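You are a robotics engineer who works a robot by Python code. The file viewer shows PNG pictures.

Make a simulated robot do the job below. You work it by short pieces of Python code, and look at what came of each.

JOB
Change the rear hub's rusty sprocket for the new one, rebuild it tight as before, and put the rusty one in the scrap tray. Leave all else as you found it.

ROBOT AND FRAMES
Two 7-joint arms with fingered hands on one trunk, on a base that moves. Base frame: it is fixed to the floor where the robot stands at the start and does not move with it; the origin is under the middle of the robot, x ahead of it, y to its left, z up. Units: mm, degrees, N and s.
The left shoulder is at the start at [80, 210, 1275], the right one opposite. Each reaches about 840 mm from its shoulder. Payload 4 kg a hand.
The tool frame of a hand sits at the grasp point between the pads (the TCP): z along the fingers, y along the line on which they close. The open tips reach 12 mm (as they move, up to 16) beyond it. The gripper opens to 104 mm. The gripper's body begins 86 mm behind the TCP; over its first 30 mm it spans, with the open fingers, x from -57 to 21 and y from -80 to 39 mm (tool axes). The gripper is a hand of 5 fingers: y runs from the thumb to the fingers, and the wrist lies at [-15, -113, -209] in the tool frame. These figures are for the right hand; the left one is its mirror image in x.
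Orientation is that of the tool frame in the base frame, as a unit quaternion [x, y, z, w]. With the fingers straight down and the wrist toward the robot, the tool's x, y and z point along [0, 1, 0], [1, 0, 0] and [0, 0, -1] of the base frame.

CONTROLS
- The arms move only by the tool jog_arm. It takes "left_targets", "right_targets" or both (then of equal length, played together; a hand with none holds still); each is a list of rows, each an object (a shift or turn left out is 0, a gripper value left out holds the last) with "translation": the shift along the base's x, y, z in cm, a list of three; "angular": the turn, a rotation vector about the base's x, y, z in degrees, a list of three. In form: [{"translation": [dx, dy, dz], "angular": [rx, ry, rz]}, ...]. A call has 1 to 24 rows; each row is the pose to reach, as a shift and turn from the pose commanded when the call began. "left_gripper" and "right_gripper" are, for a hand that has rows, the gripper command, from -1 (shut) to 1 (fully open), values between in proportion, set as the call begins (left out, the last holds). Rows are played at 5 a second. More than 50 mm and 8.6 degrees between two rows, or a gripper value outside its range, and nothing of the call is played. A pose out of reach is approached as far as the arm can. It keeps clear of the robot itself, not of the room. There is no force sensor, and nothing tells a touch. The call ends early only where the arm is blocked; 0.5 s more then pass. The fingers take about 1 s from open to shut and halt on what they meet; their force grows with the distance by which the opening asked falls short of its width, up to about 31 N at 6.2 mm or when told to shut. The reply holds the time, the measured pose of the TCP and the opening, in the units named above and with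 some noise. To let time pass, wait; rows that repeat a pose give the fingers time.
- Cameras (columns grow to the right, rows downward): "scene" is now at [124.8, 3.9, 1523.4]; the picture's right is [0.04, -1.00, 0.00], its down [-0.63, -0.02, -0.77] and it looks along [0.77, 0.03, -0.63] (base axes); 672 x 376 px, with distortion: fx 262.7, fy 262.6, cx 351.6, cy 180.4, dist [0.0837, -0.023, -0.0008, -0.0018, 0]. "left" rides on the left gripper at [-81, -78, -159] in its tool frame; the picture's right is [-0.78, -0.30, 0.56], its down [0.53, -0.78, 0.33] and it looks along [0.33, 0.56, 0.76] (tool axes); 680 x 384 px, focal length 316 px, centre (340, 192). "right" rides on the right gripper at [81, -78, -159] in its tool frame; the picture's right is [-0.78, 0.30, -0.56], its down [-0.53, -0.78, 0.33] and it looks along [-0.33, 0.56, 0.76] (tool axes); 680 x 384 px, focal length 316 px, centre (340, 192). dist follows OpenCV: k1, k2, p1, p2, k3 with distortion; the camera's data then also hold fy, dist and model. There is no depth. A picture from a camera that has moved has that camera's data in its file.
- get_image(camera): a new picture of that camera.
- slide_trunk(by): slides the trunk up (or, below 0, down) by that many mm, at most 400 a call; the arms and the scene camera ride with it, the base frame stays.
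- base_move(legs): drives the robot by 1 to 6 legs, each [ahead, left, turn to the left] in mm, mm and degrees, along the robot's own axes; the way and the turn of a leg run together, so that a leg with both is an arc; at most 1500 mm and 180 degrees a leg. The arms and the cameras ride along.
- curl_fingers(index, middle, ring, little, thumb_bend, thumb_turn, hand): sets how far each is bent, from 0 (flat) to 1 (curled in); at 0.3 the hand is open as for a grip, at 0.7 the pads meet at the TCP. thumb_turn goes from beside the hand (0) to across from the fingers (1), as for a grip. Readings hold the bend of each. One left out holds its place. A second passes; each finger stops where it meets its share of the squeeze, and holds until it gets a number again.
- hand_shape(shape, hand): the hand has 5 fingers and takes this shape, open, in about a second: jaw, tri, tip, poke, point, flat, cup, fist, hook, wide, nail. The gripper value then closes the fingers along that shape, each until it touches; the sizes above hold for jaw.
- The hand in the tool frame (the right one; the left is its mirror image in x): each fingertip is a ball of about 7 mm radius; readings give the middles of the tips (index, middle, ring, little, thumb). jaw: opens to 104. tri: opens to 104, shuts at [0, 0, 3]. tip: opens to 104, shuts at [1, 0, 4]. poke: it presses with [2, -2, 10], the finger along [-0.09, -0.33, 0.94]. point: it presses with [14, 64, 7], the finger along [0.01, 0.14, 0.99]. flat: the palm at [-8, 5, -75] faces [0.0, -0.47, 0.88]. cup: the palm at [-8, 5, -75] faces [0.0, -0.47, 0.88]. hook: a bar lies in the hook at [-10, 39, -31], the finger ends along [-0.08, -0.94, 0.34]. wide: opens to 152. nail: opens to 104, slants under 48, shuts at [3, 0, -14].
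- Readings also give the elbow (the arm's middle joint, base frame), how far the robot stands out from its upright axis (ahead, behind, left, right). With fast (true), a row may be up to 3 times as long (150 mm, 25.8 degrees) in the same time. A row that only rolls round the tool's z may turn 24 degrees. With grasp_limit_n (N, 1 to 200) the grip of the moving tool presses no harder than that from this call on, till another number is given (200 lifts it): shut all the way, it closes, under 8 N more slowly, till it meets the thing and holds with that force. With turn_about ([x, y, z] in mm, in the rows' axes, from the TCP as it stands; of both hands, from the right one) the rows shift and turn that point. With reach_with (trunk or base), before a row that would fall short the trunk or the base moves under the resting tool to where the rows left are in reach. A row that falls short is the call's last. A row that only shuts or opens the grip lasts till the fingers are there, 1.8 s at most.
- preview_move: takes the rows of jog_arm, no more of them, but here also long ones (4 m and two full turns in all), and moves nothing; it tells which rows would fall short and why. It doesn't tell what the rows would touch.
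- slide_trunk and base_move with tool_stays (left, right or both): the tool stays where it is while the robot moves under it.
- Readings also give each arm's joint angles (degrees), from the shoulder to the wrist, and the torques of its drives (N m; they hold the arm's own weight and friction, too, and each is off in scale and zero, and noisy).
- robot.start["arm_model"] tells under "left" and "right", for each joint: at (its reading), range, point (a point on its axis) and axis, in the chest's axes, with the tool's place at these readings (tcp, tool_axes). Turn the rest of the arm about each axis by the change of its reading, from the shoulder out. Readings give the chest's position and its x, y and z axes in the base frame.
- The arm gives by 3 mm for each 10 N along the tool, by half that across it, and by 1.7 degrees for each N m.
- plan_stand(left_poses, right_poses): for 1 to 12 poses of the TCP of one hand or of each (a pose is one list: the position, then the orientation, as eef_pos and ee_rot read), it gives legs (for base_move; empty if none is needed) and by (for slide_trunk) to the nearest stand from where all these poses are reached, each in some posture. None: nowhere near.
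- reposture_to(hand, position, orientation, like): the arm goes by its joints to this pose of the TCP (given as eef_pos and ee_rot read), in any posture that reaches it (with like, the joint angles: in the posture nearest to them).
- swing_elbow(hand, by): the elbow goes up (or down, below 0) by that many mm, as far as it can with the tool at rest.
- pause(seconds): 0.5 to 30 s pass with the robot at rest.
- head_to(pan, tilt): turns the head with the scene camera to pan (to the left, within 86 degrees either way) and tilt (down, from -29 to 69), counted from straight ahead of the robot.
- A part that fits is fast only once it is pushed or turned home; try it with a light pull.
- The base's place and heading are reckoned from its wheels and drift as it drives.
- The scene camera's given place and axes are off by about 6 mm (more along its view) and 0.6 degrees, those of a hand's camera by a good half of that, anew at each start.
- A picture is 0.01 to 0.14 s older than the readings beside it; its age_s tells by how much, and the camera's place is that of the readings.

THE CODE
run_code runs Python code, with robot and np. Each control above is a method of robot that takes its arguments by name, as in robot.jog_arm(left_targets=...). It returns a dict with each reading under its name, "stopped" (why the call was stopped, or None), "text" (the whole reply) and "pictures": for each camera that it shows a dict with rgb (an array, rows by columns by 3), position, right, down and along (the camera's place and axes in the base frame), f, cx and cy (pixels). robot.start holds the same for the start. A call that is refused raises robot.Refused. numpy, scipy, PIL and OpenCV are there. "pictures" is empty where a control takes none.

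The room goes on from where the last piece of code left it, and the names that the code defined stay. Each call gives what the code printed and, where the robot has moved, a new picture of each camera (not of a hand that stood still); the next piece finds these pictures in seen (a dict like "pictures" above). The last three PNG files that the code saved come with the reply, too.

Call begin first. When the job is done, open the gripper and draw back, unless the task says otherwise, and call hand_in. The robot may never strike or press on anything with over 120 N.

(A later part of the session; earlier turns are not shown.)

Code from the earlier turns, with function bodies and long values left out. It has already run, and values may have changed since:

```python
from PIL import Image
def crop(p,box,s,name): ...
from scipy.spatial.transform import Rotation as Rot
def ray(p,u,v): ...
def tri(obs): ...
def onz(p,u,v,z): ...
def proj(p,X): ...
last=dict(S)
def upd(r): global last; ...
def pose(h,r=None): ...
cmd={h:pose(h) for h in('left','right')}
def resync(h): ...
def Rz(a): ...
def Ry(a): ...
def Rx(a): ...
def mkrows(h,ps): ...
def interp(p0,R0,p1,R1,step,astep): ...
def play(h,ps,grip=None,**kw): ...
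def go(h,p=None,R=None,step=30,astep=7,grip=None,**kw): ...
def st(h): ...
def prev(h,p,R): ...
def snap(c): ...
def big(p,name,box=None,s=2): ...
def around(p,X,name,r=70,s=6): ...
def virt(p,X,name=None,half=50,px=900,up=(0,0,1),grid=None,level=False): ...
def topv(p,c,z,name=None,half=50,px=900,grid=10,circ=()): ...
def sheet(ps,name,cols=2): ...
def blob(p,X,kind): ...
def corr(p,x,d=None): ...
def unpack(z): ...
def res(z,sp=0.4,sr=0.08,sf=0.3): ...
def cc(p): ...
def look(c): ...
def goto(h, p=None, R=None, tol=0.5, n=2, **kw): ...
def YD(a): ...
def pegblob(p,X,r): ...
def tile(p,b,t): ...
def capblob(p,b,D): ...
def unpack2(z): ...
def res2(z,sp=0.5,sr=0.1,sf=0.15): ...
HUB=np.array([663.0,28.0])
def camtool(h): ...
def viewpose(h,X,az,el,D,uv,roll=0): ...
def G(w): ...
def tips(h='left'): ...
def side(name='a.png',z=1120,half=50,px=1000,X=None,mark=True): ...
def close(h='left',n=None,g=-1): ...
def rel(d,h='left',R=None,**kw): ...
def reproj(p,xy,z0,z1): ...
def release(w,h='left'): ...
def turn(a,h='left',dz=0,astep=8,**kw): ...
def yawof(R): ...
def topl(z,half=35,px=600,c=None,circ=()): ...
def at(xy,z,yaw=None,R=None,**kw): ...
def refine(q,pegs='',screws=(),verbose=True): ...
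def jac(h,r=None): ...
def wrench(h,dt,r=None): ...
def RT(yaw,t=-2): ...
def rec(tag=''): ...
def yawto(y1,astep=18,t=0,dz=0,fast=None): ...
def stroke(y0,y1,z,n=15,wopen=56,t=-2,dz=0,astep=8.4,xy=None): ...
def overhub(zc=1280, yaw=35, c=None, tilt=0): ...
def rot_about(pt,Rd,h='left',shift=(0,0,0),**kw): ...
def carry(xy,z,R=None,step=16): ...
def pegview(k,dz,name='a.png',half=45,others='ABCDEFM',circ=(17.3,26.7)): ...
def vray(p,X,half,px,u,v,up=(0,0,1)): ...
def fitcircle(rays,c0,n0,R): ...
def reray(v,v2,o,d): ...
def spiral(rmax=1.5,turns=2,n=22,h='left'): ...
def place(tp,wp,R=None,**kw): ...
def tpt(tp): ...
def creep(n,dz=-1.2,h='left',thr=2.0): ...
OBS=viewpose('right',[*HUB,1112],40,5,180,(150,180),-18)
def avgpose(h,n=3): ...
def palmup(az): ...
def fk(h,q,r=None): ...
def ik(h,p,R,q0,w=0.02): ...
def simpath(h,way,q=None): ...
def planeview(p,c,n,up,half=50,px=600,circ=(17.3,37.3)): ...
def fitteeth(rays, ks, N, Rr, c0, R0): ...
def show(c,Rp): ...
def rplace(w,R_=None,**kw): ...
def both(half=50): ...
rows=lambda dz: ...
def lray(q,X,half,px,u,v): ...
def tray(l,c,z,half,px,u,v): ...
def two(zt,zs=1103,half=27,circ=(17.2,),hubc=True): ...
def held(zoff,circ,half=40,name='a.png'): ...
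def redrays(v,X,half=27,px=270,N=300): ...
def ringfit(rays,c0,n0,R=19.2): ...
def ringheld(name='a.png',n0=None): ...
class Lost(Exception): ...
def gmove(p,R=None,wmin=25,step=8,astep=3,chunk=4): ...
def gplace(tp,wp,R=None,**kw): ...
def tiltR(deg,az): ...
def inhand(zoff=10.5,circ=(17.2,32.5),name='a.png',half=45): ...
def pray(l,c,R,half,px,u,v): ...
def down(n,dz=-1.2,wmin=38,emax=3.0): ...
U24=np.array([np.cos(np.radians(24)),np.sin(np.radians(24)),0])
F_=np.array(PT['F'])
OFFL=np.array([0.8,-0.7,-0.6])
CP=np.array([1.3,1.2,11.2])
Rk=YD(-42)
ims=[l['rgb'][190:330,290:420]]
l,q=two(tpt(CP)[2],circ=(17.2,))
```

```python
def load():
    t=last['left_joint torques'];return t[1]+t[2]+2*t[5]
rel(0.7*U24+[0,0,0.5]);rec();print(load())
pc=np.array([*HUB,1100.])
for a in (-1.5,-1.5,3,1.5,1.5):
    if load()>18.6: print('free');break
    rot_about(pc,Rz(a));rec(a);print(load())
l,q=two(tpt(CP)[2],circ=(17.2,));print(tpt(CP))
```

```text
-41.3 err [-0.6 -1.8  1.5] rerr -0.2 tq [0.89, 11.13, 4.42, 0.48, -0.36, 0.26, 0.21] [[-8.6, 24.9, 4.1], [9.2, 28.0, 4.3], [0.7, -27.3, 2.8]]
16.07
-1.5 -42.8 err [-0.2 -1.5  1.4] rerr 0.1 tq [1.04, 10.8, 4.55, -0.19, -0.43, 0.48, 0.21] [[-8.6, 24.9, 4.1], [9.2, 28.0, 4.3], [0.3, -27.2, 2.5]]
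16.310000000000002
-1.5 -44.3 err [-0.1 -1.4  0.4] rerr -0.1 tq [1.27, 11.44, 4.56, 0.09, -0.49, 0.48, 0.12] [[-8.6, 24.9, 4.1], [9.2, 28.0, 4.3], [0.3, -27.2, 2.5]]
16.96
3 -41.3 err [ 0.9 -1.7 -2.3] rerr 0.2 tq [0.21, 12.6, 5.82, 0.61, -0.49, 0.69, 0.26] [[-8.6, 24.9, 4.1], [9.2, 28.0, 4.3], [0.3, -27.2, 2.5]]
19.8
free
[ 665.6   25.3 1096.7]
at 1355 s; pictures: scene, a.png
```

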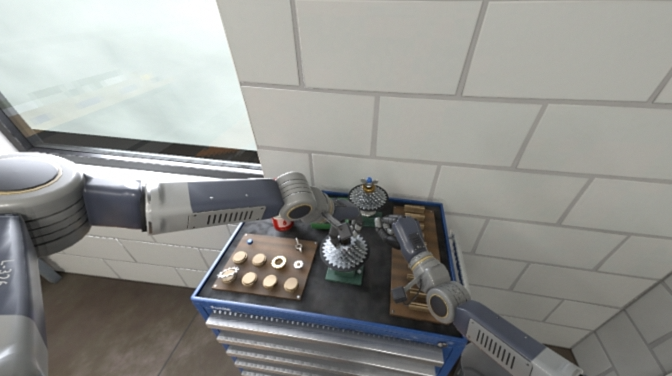

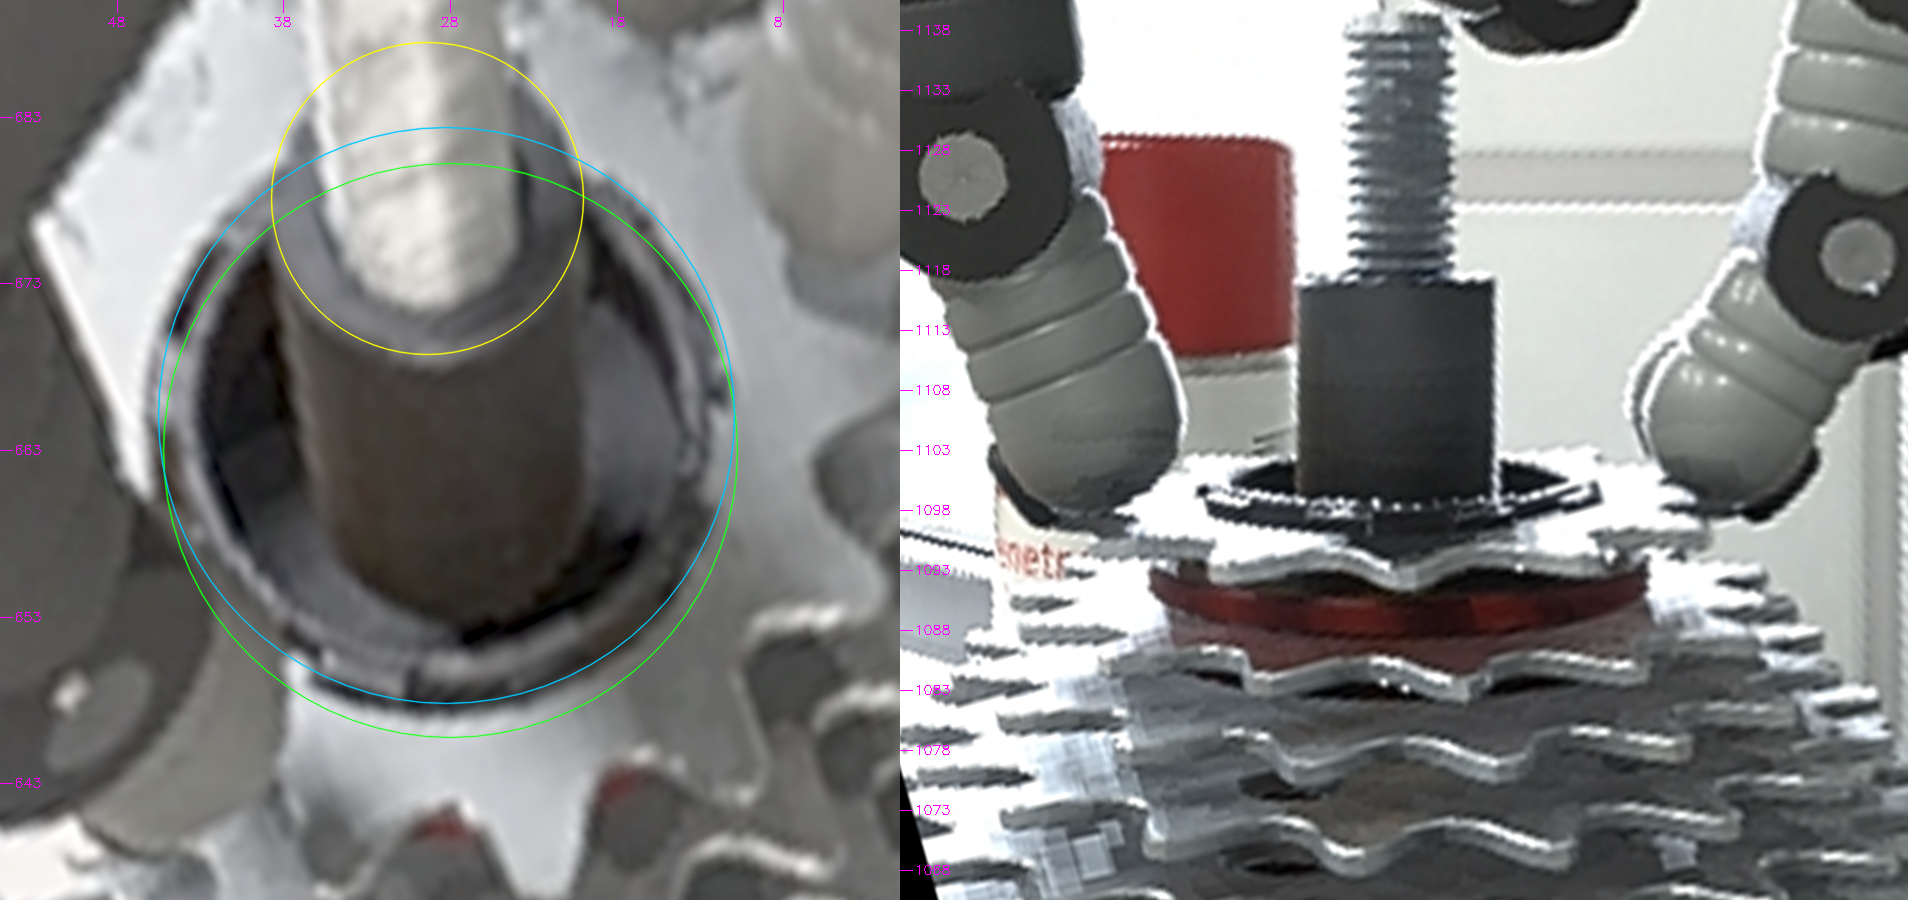

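```python
rel(-0.6*U24);down(4,dz=-1.0,wmin=33,emax=0.8)
rel([0,0,1.5]);release(48);release(54)
rel([0,0,10],step=4);rel([0,0,45],step=15)
l,q=two(1095.5,circ=(17.2,))
```

```text
-41.3 err [-1.2 -1.3 -0.2] rerr 0.1 tq [-0.15, 10.84, 5.29, 1.06, -0.23, 0.65, 0.31] [[-8.1, 25.9, 3.3], [9.3, 28.7, 4.1], [1.2, -25.7, 2.2]]
 -41.3 err [-0.3 -1.  -1.2] rerr 0.1 tq [0.36, 11.1, 4.65, 1.14, -0.26, 0.49, 0.28] [[-8.1, 25.9, 3.3], [9.3, 28.7, 4.1], [1.2, -25.7, 2.2]]
 -41.3 err [-1.1 -0.9 -0.1] rerr 0.1 tq [0.02, 11.41, 4.93, 1.45, -0.15, 0.48, 0.25] [[-8.1, 25.9, 3.3], [9.3, 28.7, 4.1], [1.2, -25.7, 2.2]]
 -41.3 err [-1.1 -1.   0.9] rerr 0.1 tq [-0.87, 10.64, 4.48, 0.91, -0.19, 0.58, 0.28] [[-8.1, 25.9, 3.3], [9.3, 28.7, 4.1], [1.2, -25.7, 2.2]]
halt
at 1363 s; pictures: scene, left, a.png
```

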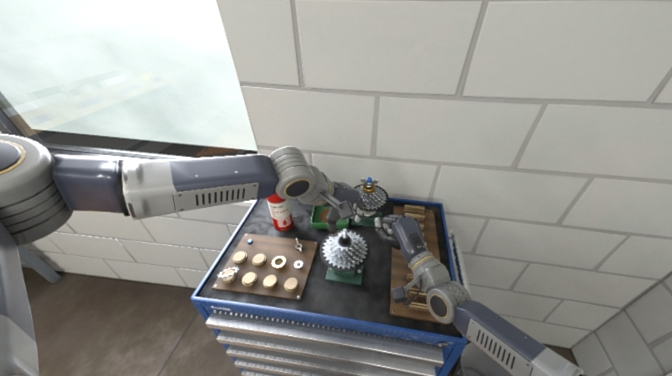

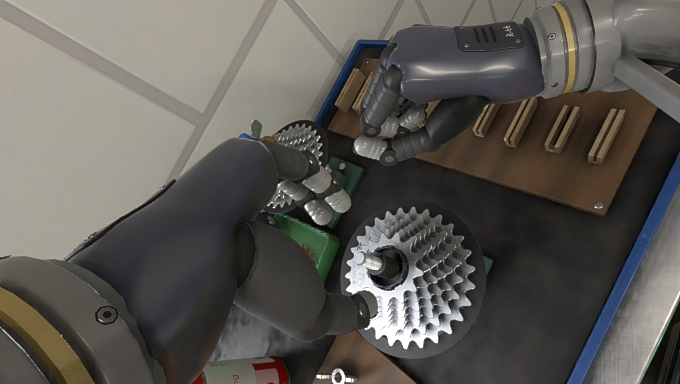

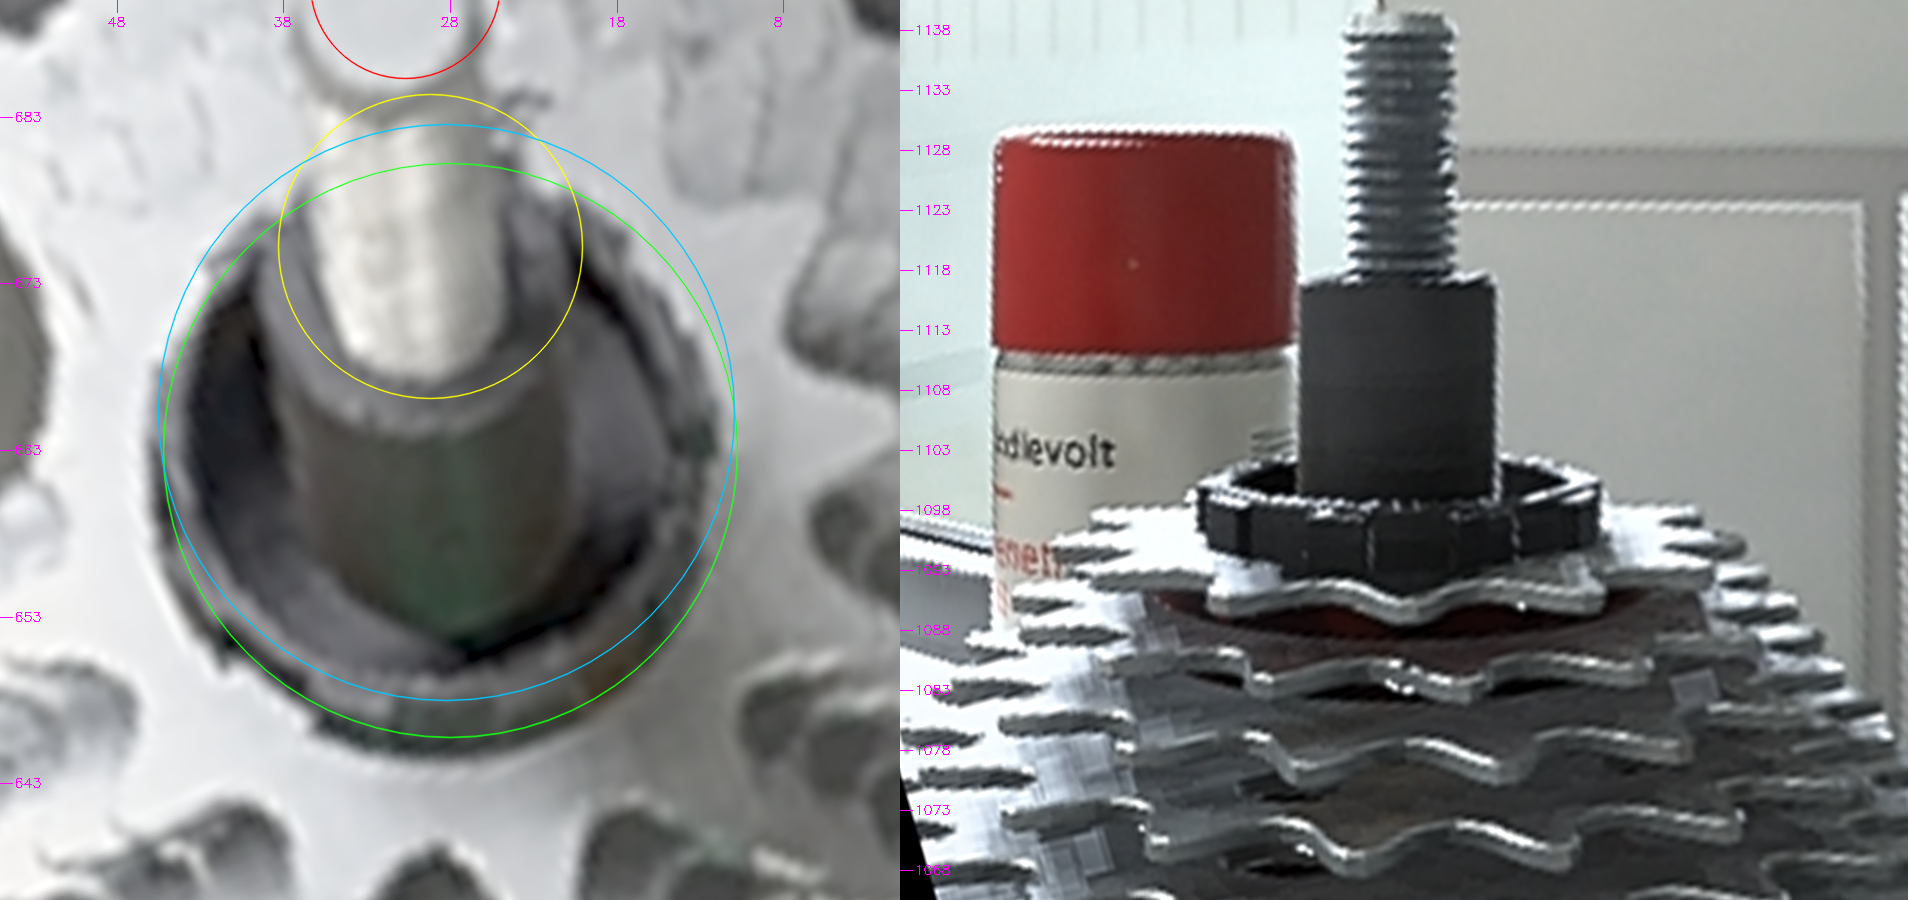

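```python
rel([0,0,20],step=15)
at((640,250),1180,R=YD(-60),step=28)
X=np.array([640.1,342.6,980.8])
at((625,350),1060,R=YD(-60),step=25);v1=look('left')
at((665,345),1045,R=YD(-69)*Ry(-29),step=20);v2=look('left');st('left')
at((650,330),1040,R=YD(-30)*Ry(-15),step=20);v3=look('left');st('left')
Image.fromarray(np.hstack([virt(v,X,half=36,px=660) for v in (v1,v2,v3)])).save('a.png')
Image.fromarray(virt(v2,X,half=36,px=1000)).save('b.png')
```

```text
t: 1370.9
left_eef_pos: [657.3, 344.9, 1046.9]
left_ee_rot: [0.961, 0.193, -0.192, 0.038]
left_width: 53.3
left_shape: tri
left_bend: [0.49, 0.49, 0.95, 0.96, 0.5, 1.0]
left_fingertips: [[-7.7, 34.4, 3.7], [8.9, 33.5, 4.6], [25.0, -7.4, -56.5], [37.1, -7.9, -62.0], [0.0, -34.6, 3.1]]
left_joint angles: [29.4, 75.0, -86.9, 1.9, 121.9, -98.6, -89.0]
left_joint torques: [-0.32, 16.22, 0.72, 1.45, 0.5, -0.33, 0.22]
left_elbow: [431.8, 366.8, 1314.2]
left hand out of reach, approached as far as the arm can: row 5 (row 5: joint 4 at its end (1 is at the shoulder); short by 10.0 mm and 6.0 degrees)
r
left t 1370.9 pos [ 657.3  344.9 1046.9] err [0. 0. 0.] rot err [0. 0. 0.] w 53.3 q [29.4, 75.0, -86.9, 1.9, 121.9, -98.6, -89.0]
left t 1372.6 pos [ 650.1  329.4 1041.1] err [-0.7  0.1  1.7] rot err [-0.2  0.2  0.5] w 53.3 q [64.8, 73.5, -97.8, 65.2, 113.2, -52.0, -37.7]
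at 1373 s; pictures: scene, left, a.png, b.png
```

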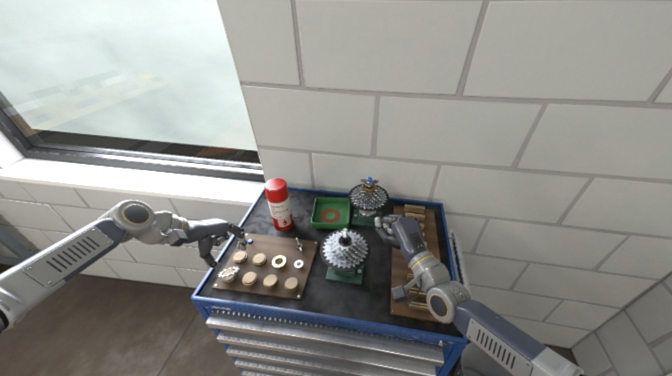

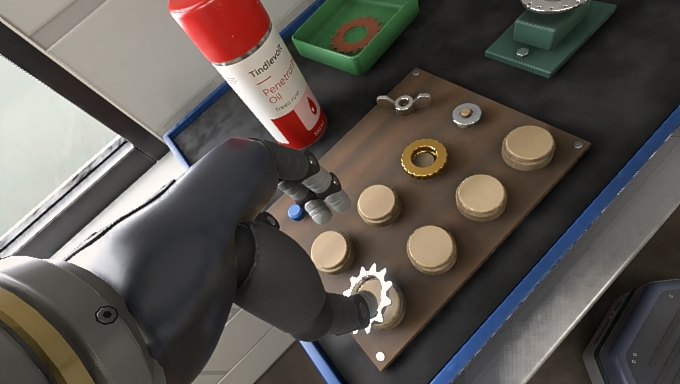

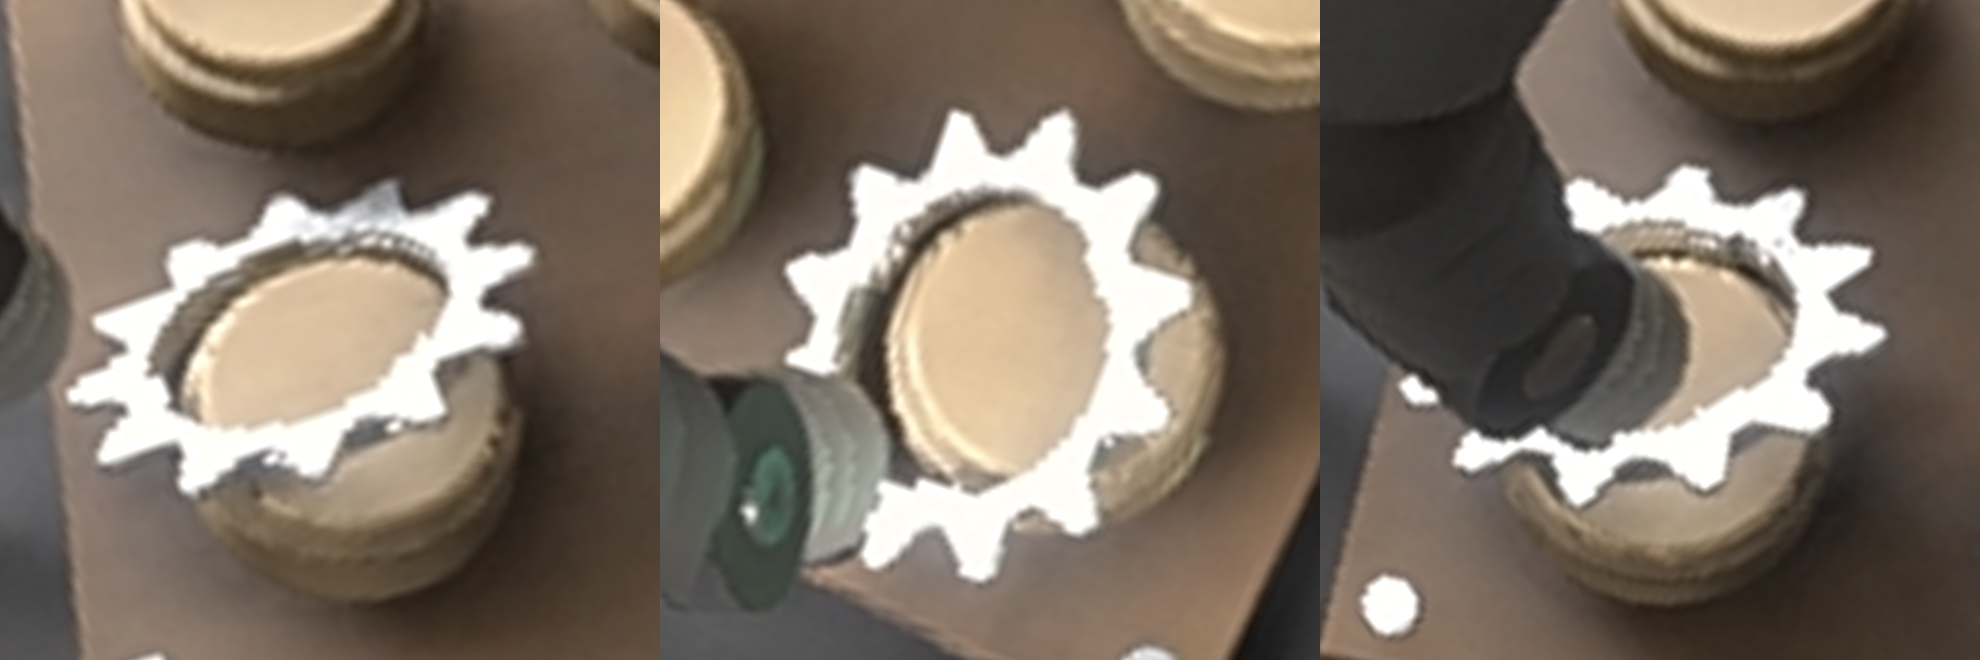

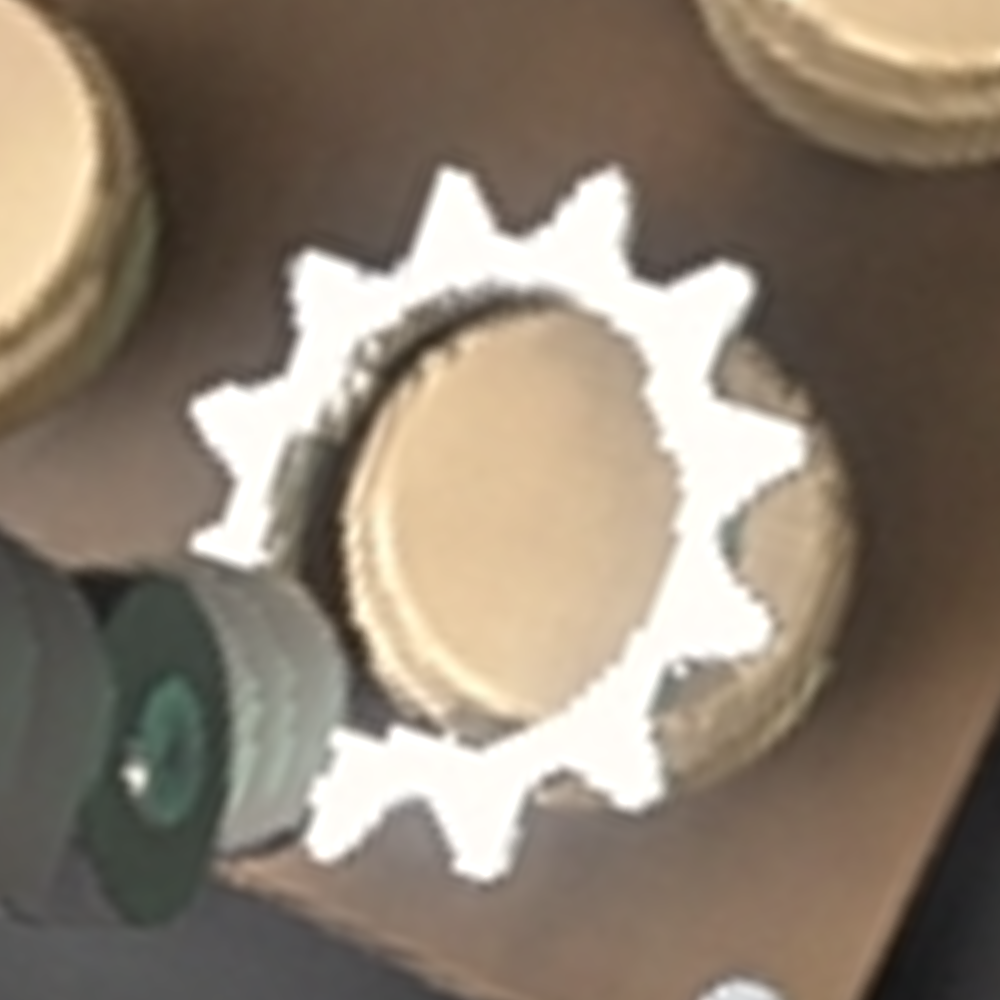

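```python
pm=avgpose('left',3);OFFL=cmd['left'][0]-pm;print(OFFL)
t1=[(397,182),(278,198),(172,250),(95,322),(70,398),(100,460),(188,488),(312,471),(438,415),(522,338),(535,253),(488,200)]
t2=[(1063,113),(957,111),(862,170),(787,268),(873,568),(980,577),(1085,529),(1168,422),(1192,297),(1150,178)];k2=[0,1,2,3,6,7,8,9,10,11]
t3=[(1697,166),(1572,181),(1458,462),(1580,503),(1712,488),(1828,425),(1885,333),(1870,248),(1800,190)];k3=[0,1,5,6,7,8,9,10,11]
r1=[vray(v1,X,36,660,u,v) for u,v in t1];r2=[vray(v2,X,36,660,u-660,v) for u,v in t2];r3=[vray(v3,X,36,660,u-1320,v) for u,v in t3]
T0_=tiltR(29,21)[0]
for r_,k_,a in ((r1,range(12),-30),(r2,k2,-80),(r3,k3,0)):
    c,Rp=fitteeth(r_,list(k_),12,26.5,X,T0_*Rz(a));show(c,Rp);print((T0_.inv()*Rp).as_euler('ZYX',degrees=True))
print(v1['position'],v2['position'],v3['position'])
```

```text
[ 1.57  0.5  -2.07]
rms 0.38
c [639.6 346.3 984.4] tilt 30.7 downhill az 20 tooth0 az -40.5
[-36.53   1.29  -1.13]
rms 0.35
c [641.7 345.1 982.8] tilt 30.0 downhill az 23 tooth0 az -93.2
[-96.87  -1.29  -0.45]
rms 0.33
c [639.2 343.7 986.4] tilt 30.4 downhill az 21 tooth0 az -9.8
[-6.19  1.31 -0.56]
[ 511.87  377.87 1219.9 ] [ 613.09  414.35 1230.19] [ 561.21  335.42 1219.24]
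at 1374 s; pictures: scene
```

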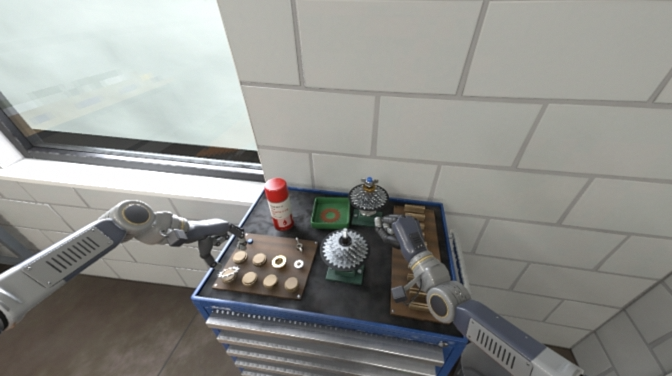

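```python
for Rr in (26.5,26.9):
    c12,R12=fitteeth(r1+r2+r3,[k-1 for k in range(12)]+[k-3 for k in k2]+k3,12,Rr,X,T0_*Rz(-6.5));show(c12,R12)
n12=R12.apply([0,0,1]);T12=Rot.align_vectors([n12],[[0,0,1]])[0]
ims=[planeview(v,c12,n12,T12.apply([1,0,0]),half=33,px=660,circ=(17.2,26.7)) for v in (v1,v2,v3)]
Image.fromarray(np.hstack(ims)).save('a.png')
for yaw in (-81.5,-51.5,-21.5,8.5):
    R=T12*YD(yaw);p=c12+n12*9
    print(yaw,prev('left',p,R)[:330]);print(robot.plan_stand(left_poses=[list(p)+list(R.as_quat()),list(p+[0,0,40])+list(R.as_quat())])['text'])
```

```text
rms 1.05
c [641.8 344.7 980.2] tilt 29.4 downhill az 21 tooth0 az -9.8
rms 0.96
c [641.9 344.7 979.8] tilt 30.0 downhill az 20 tooth0 az -9.9
-81.5 left hand would fall short: row 1 (row 1: joint 4 at its end (1 is at the shoulder); short by 20.0 mm and 19.0 degrees; no clear posture reaches the last pose from here; it does with the base 100.0 mm ahead and 0.0 to the left and the trunk moved by -150.0; with reach_with the robot looks for a place from which the rows are in r
legs: [[150.0, 225.0, 0.0]]
by: 0.0
-51.5 every row is in reach
left fingertips at the last pose, as now bent (base frame): [[657.0, 314.0, 984.0], [668.0, 324.0, 976.0], [683.0, 376.0, 1027.0], [693.0, 385.0, 1026.0], [623.0, 373.0, 992.0]]
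legs: [[75.0, 75.0, 0.0]]
by: -100.0
-21.5 every row is in reach
left fingertips at the last pose, as now bent (base frame): [[669.0, 325.0, 975.0], [674.0, 340.0, 970.0], [672.0, 381.0, 1032.0], [677.0, 393.0, 1033.0], [614.0, 359.0, 1000.0]]
legs: [[75.0, 75.0, 0.0]]
by: 0.0
8.5 every row is in reach
left fingertips at the last pose, as now bent (base frame): [[673.0, 341.0, 970.0], [670.0, 358.0, 968.0], [660.0, 380.0, 1038.0], [660.0, 392.0, 1043.0], [613.0, 342.0, 1004.0]]
legs: [[75.0, 0.0, 0.0]]
by: 0.0
at 1374 s; pictures: scene, a.png
```

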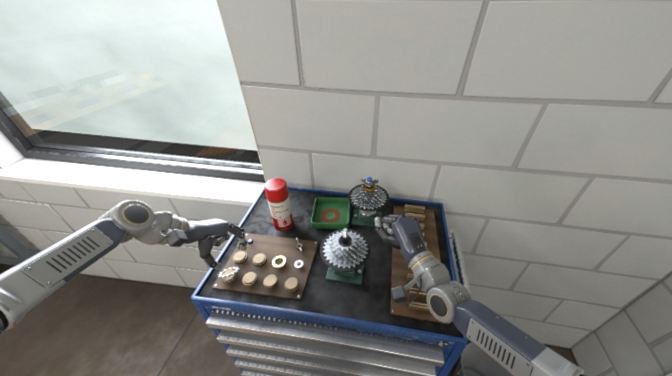

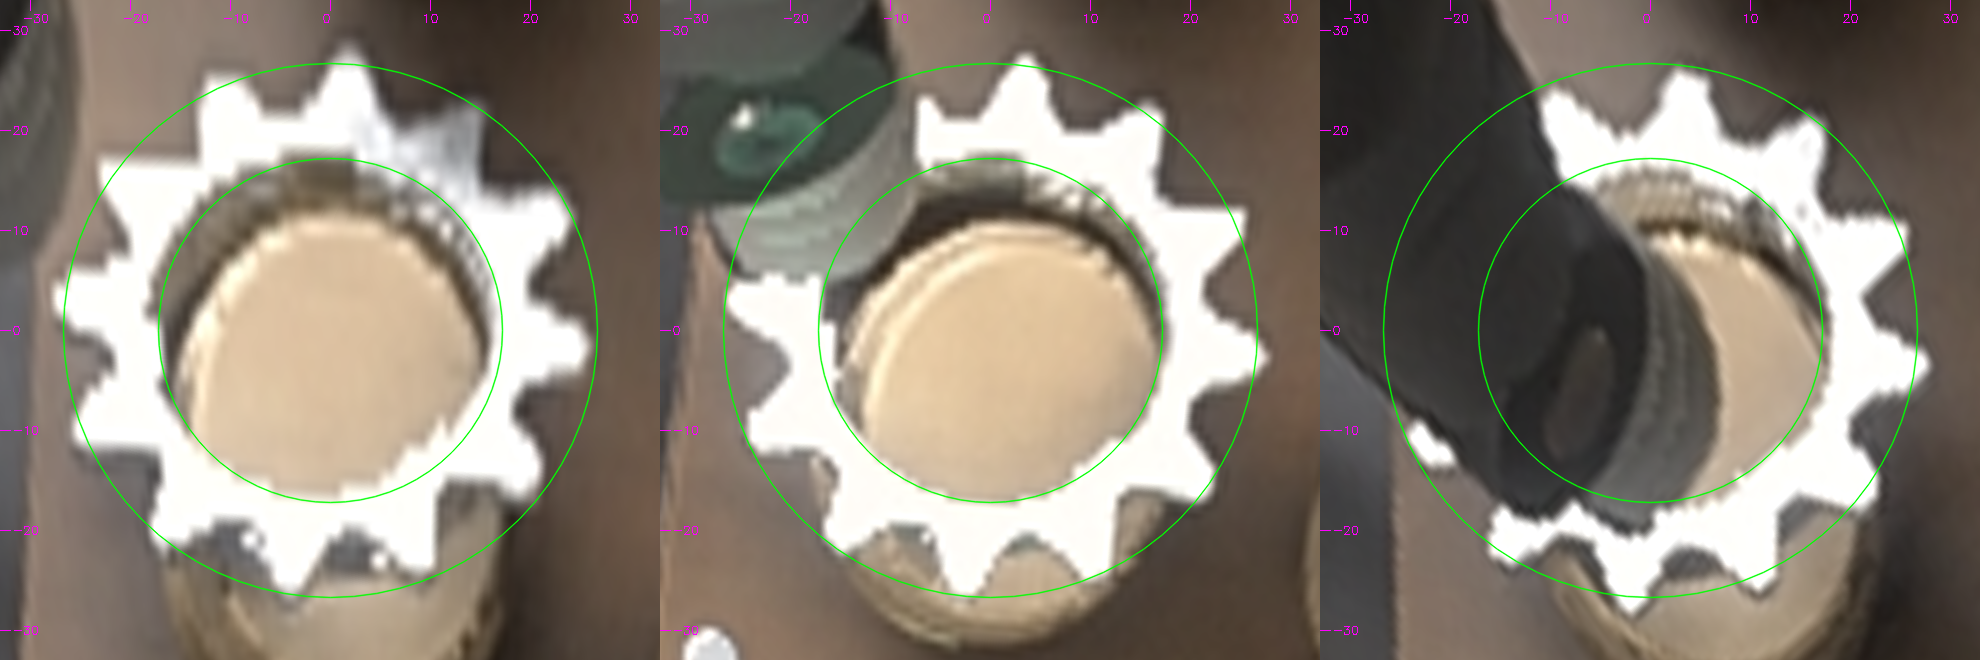

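```python
c12=np.array([641.8,344.7,980.1]);T12,n12=tiltR(29.6,21)
def simstand(h,way,shift):
    global last
    old=last;new=dict(last);new['chest position']=list(np.array(last['chest position'])+shift)
    try:
        last=new;simpath(h,way)
    finally: last=old
for sh in ([0,120,-100],[0,150,-120],[40,120,-100],[0,200,-100]):
    print(sh)
    R=T12*YD(-72)
    simstand('left',[(np.array([650,330,1060.]),YD(-50)),(c12+n12*45,R),(c12+n12*9,R),(c12+[0,0,60],YD(-72)),(np.array([*HUB,1160]),YD(-45)),(np.array([*HUB,1112]),YD(-45))],np.array(sh))
    simstand('right',[OBS],np.array(sh))
print(last['robot x, y, heading'],last['stands out'])
```

```text
[0, 120, -100]
[ 650.  330. 1060.] err 0.0 [ 56.  90. -94.  86. 106. -52. -26.] elbow [ 338.  591. 1292.] wrist [ 589.  427. 1269.]
[ 663.  353. 1019.] err 0.0 [ 28.  79. -86.  22. 126. -99. -68.] elbow [ 438.  488. 1232.] wrist [ 736.  501. 1191.]
[646. 346. 988.] err 0.0 [ 32.  76. -87.  29. 125. -94. -67.] elbow [ 424.  502. 1214.] wrist [ 719.  495. 1159.]
[ 642.  345. 1040.] err 0.0 [ 54.  81. -87.  75. 111. -69. -57.] elbow [ 347.  581. 1242.] wrist [ 621.  457. 1249.]
[ 663.   28. 1160.] err 0.0 [  9. 104. -92.  71.  91. -57.  21.] elbow [ 473.  394. 1362.] wrist [ 593.  119. 1369.]
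[ 663.   28. 1112.] err 0.0 [  9.  99. -96.  73.  87. -52.  24.] elbow [ 478.  396. 1341.] wrist [ 593.  119. 1321.]
[ 717.  -63. 1103.] err 0.0 [  68.   65. -107.   89.   64.   24.   14.] elbow [ 272. -352. 1168.] wrist [ 520. -197. 1097.]
[0, 150, -120]
[ 650.  330. 1060.] err 0.0 [ 53.  93. -93.  88. 105. -51. -20.] elbow [ 352.  612. 1287.] wrist [ 589.  427. 1269.]
[ 663.  353. 1019.] err 0.0 [ 29.  81. -85.  29. 127. -96. -62.] elbow [ 437.  522. 1218.] wrist [ 736.  501. 1191.]
[646. 346. 988.] err 0.0 [ 33.  77. -86.  36. 126. -92. -61.] elbow [ 424.  534. 1200.] wrist [ 719.  495. 1159.]
[ 642.  345. 1040.] err 0.0 [ 51.  83. -86.  77. 111. -68. -51.] elbow [ 360.  605. 1233.] wrist [ 621.  457. 1249.]
[ 663.   28. 1160.] err 0.0 [  3. 106. -93.  66.  93. -59.  21.] elbow [ 475.  395. 1353.] wrist [ 593.  119. 1369.]
[ 663.   28. 1112.] err 0.0 [  3. 102. -96.  68.  89. -54.  24.] elbow [ 480.  397. 1332.] wrist [ 593.  119. 1321.]
[ 717.  -63. 1103.] err 0.0 [  70.   71. -108.   89.   63.   27.   22.] elbow [ 267. -336. 1180.] wrist [ 520. -197. 1097.]
[40, 120, -100]
[ 650.  330. 1060.] err 0.0 [ 63.  91. -95.  96. 103. -50. -22.] elbow [ 349.  606. 1294.] wrist [ 589.  427. 1269.]
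[ 663.  353. 1019.] err 0.0 [ 40.  78. -88.  43. 127. -93. -61.] elbow [ 439.  536. 1226.] wrist [ 736.  501. 1191.]
[646. 346. 988.] err 0.0 [ 43.  74. -90.  47. 125. -89. -61.] elbow [ 426.  542. 1209.] wrist [ 719.  495. 1159.]
[ 642.  345. 1040.] err 0.0 [ 61.  81. -88.  85. 109. -67. -53.] elbow [ 356.  598. 1240.] wrist [ 621.  457. 1249.]
[ 663.   28. 1160.] err 0.0 [ 11. 105. -91.  81.  87. -58.  30.] elbow [ 509.  407. 1366.] wrist [ 593.  119. 1369.]
[ 663.   28. 1112.] err 0.0 [ 11. 100. -95.  83.  82. -54.  33.] elbow [ 514.  408. 1344.] wrist [ 593.  119. 1321.]
[ 717.  -63. 1103.] err 0.0 [  76.   64. -111.   98.   64.   24.   11.] elbow [ 276. -359. 1164.] wrist [ 520. -197. 1097.]
[0, 200, -100]
[ 650.  330. 1060.] err 0.0 [ 46.  92. -96.  89.  98. -48. -11.] elbow [ 381.  642. 1300.] wrist [ 589.  427. 1269.]
[ 663.  353. 1019.] err 0.0 [ 26.  78. -84.  33. 125. -90. -58.] elbow [ 442.  558. 1223.] wrist [ 736.  501. 1191.]
[646. 346. 988.] err 0.0 [ 29.  74. -85.  39. 123. -86. -57.] elbow [ 431.  567. 1204.] wrist [ 719.  495. 1159.]
[ 642.  345. 1040.] err 0.0 [ 46.  81. -87.  79. 105. -63. -45.] elbow [ 380.  637. 1240.] wrist [ 621.  457. 1249.]
[ 663.   28. 1160.] err 0.0 [ -6. 101. -92.  58.  87. -60.  23.] elbow [ 483.  398. 1350.] wrist [ 593.  119. 1369.]
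[ 663.   28. 1112.] err 0.0 [ -6.  97. -95.  60.  84. -55.  25.] elbow [ 487.  400. 1328.] wrist [ 593.  119. 1321.]
[ 717.  -63. 1103.] err 0.0 [  71.   76. -115.   82.   58.   37.   33.] elbow [ 265. -293. 1223.] wrist [ 520. -197. 1097.]
[109.7, -0.4, -0.1] [622.0, 270.0, 544.0, 460.0]
at 1374 s; pictures: none, as the robot has not moved
```

```python
at((645,335),1070,R=YD(-50),step=15)
lA=look('left');qA=look('right')
r=upd(robot.slide_trunk(by=-100,tool_stays='both'));print(r['stopped'])
r=upd(robot.base_move(legs=[[0,120,0]],tool_stays='both'));print(r['stopped'],r['robot x, y, heading'])
ps={h:[] for h in ('left','right')}
for i in range(3):
    upd(robot.pause(seconds=0.5))
    for h in ps: ps[h].append(pose(h)[0])
for h in ps: cmd[h]=(np.mean(ps[h],0),pose(h)[1]);st(h)
OFFL=np.zeros(3)
lB=look('left');qB=look('right')
for v in (lA,lB): refine(v,'ABDEF',())
Image.fromarray(np.hstack([virt(v,[*HUB,1110],half=40,px=800,grid=5,level=True) for v in (qA,qB)])).save('a.png')
```

```text
None
None [109.7, 114.7, 0.2]
left t 1382.1 pos [ 647.4  334.8 1069.2] err [0. 0. 0.] rot err [0. 0. 0.] w 53.3 q [57.9, 92.3, -94.4, 87.4, 107.8, -51.6, -26.0]
right t 1382.1 pos [ 719.5  -61.9 1104.6] err [0. 0. 0.] rot err [0. 0. 0.] w 0.4 q [68.3, 65.0, -106.9, 89.9, 64.9, 24.6, 13.0]
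refine ['A', 'B', 'D', 'E', 'F'] [-0.21 -1.07 -1.17 -0.19  0.18 -0.01] rms 0.75
refine ['A', 'B', 'D', 'E', 'F'] [ 0.29 -1.29 -1.25 -0.26  0.13  0.09] rms 0.68
at 1382 s; pictures: scene, left, a.png
```

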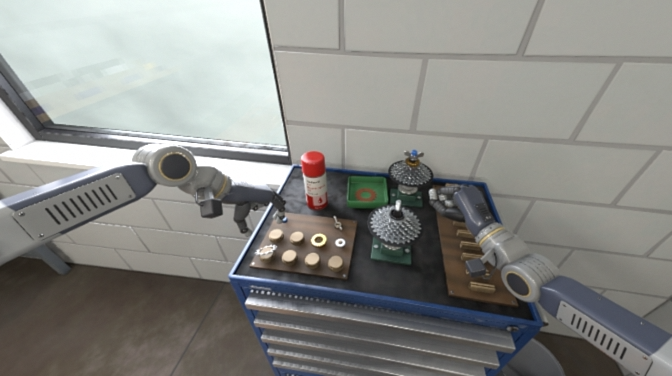

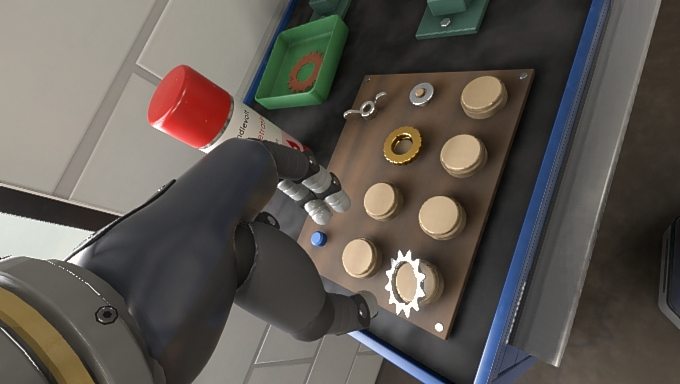

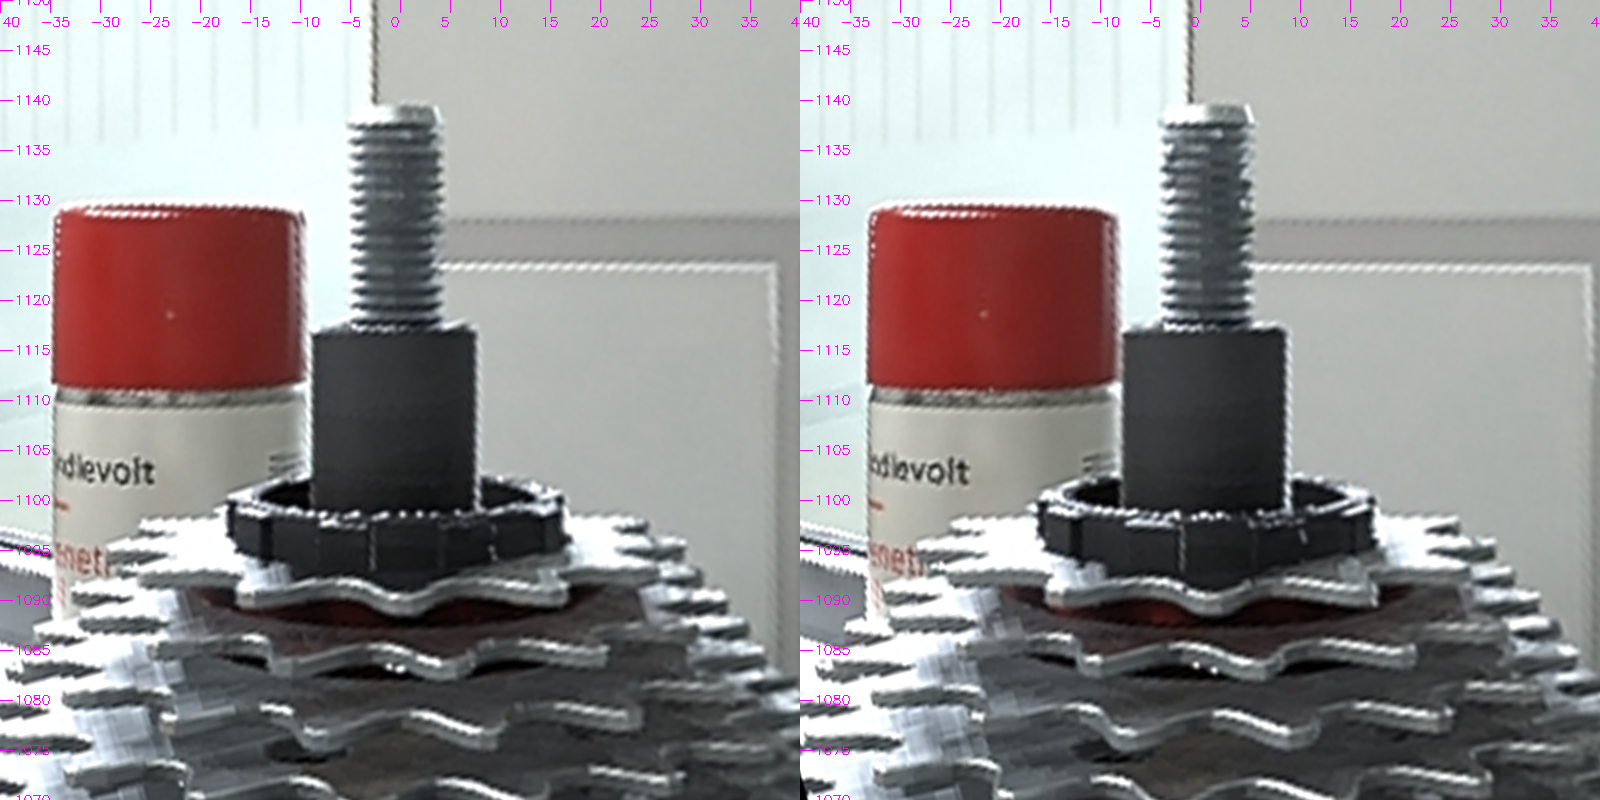

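```python
R12h=T12*YD(-72)
gmove(c12+n12*50,R12h,wmin=0,step=12,astep=5,chunk=8);release(46)
gmove(c12+n12*22,wmin=0,step=7);rec()
l,c=inhand(22,circ=(17.2,26.7),name='b.png')
gmove(c12+n12*14,wmin=0,step=4);rec();st('left')
l,c=inhand(14,circ=(17.2,26.7))
```

```text
-71.6 err [-1.1  2.6 -0.4] rerr -0.3 tq [-0.18, 14.91, 3.34, 1.49, 0.66, -0.37, 0.18] [[-8.0, 30.3, 4.3], [9.6, 29.3, 4.3], [0.5, -31.2, 3.2]]
plane centre [640.6 347.3 979.7]
 -71.6 err [-2.3 -0.4 -1. ] rerr -0.3 tq [0.41, 15.03, 3.29, 1.94, 0.66, -0.16, 0.27] [[-8.0, 30.3, 4.3], [9.6, 29.3, 4.3], [0.5, -31.2, 3.2]]
left t 1388.9 pos [646.  346.8 991.3] err [-2.3 -0.4 -1. ] rot err [-0.1  0.  -0.3] w 46.5 q [33.3, 76.9, -89.7, 30.8, 128.0, -93.9, -67.0]
plane centre [639.5 344.3 979.1]
at 1389 s; pictures: scene, left, b.png, a.png
```

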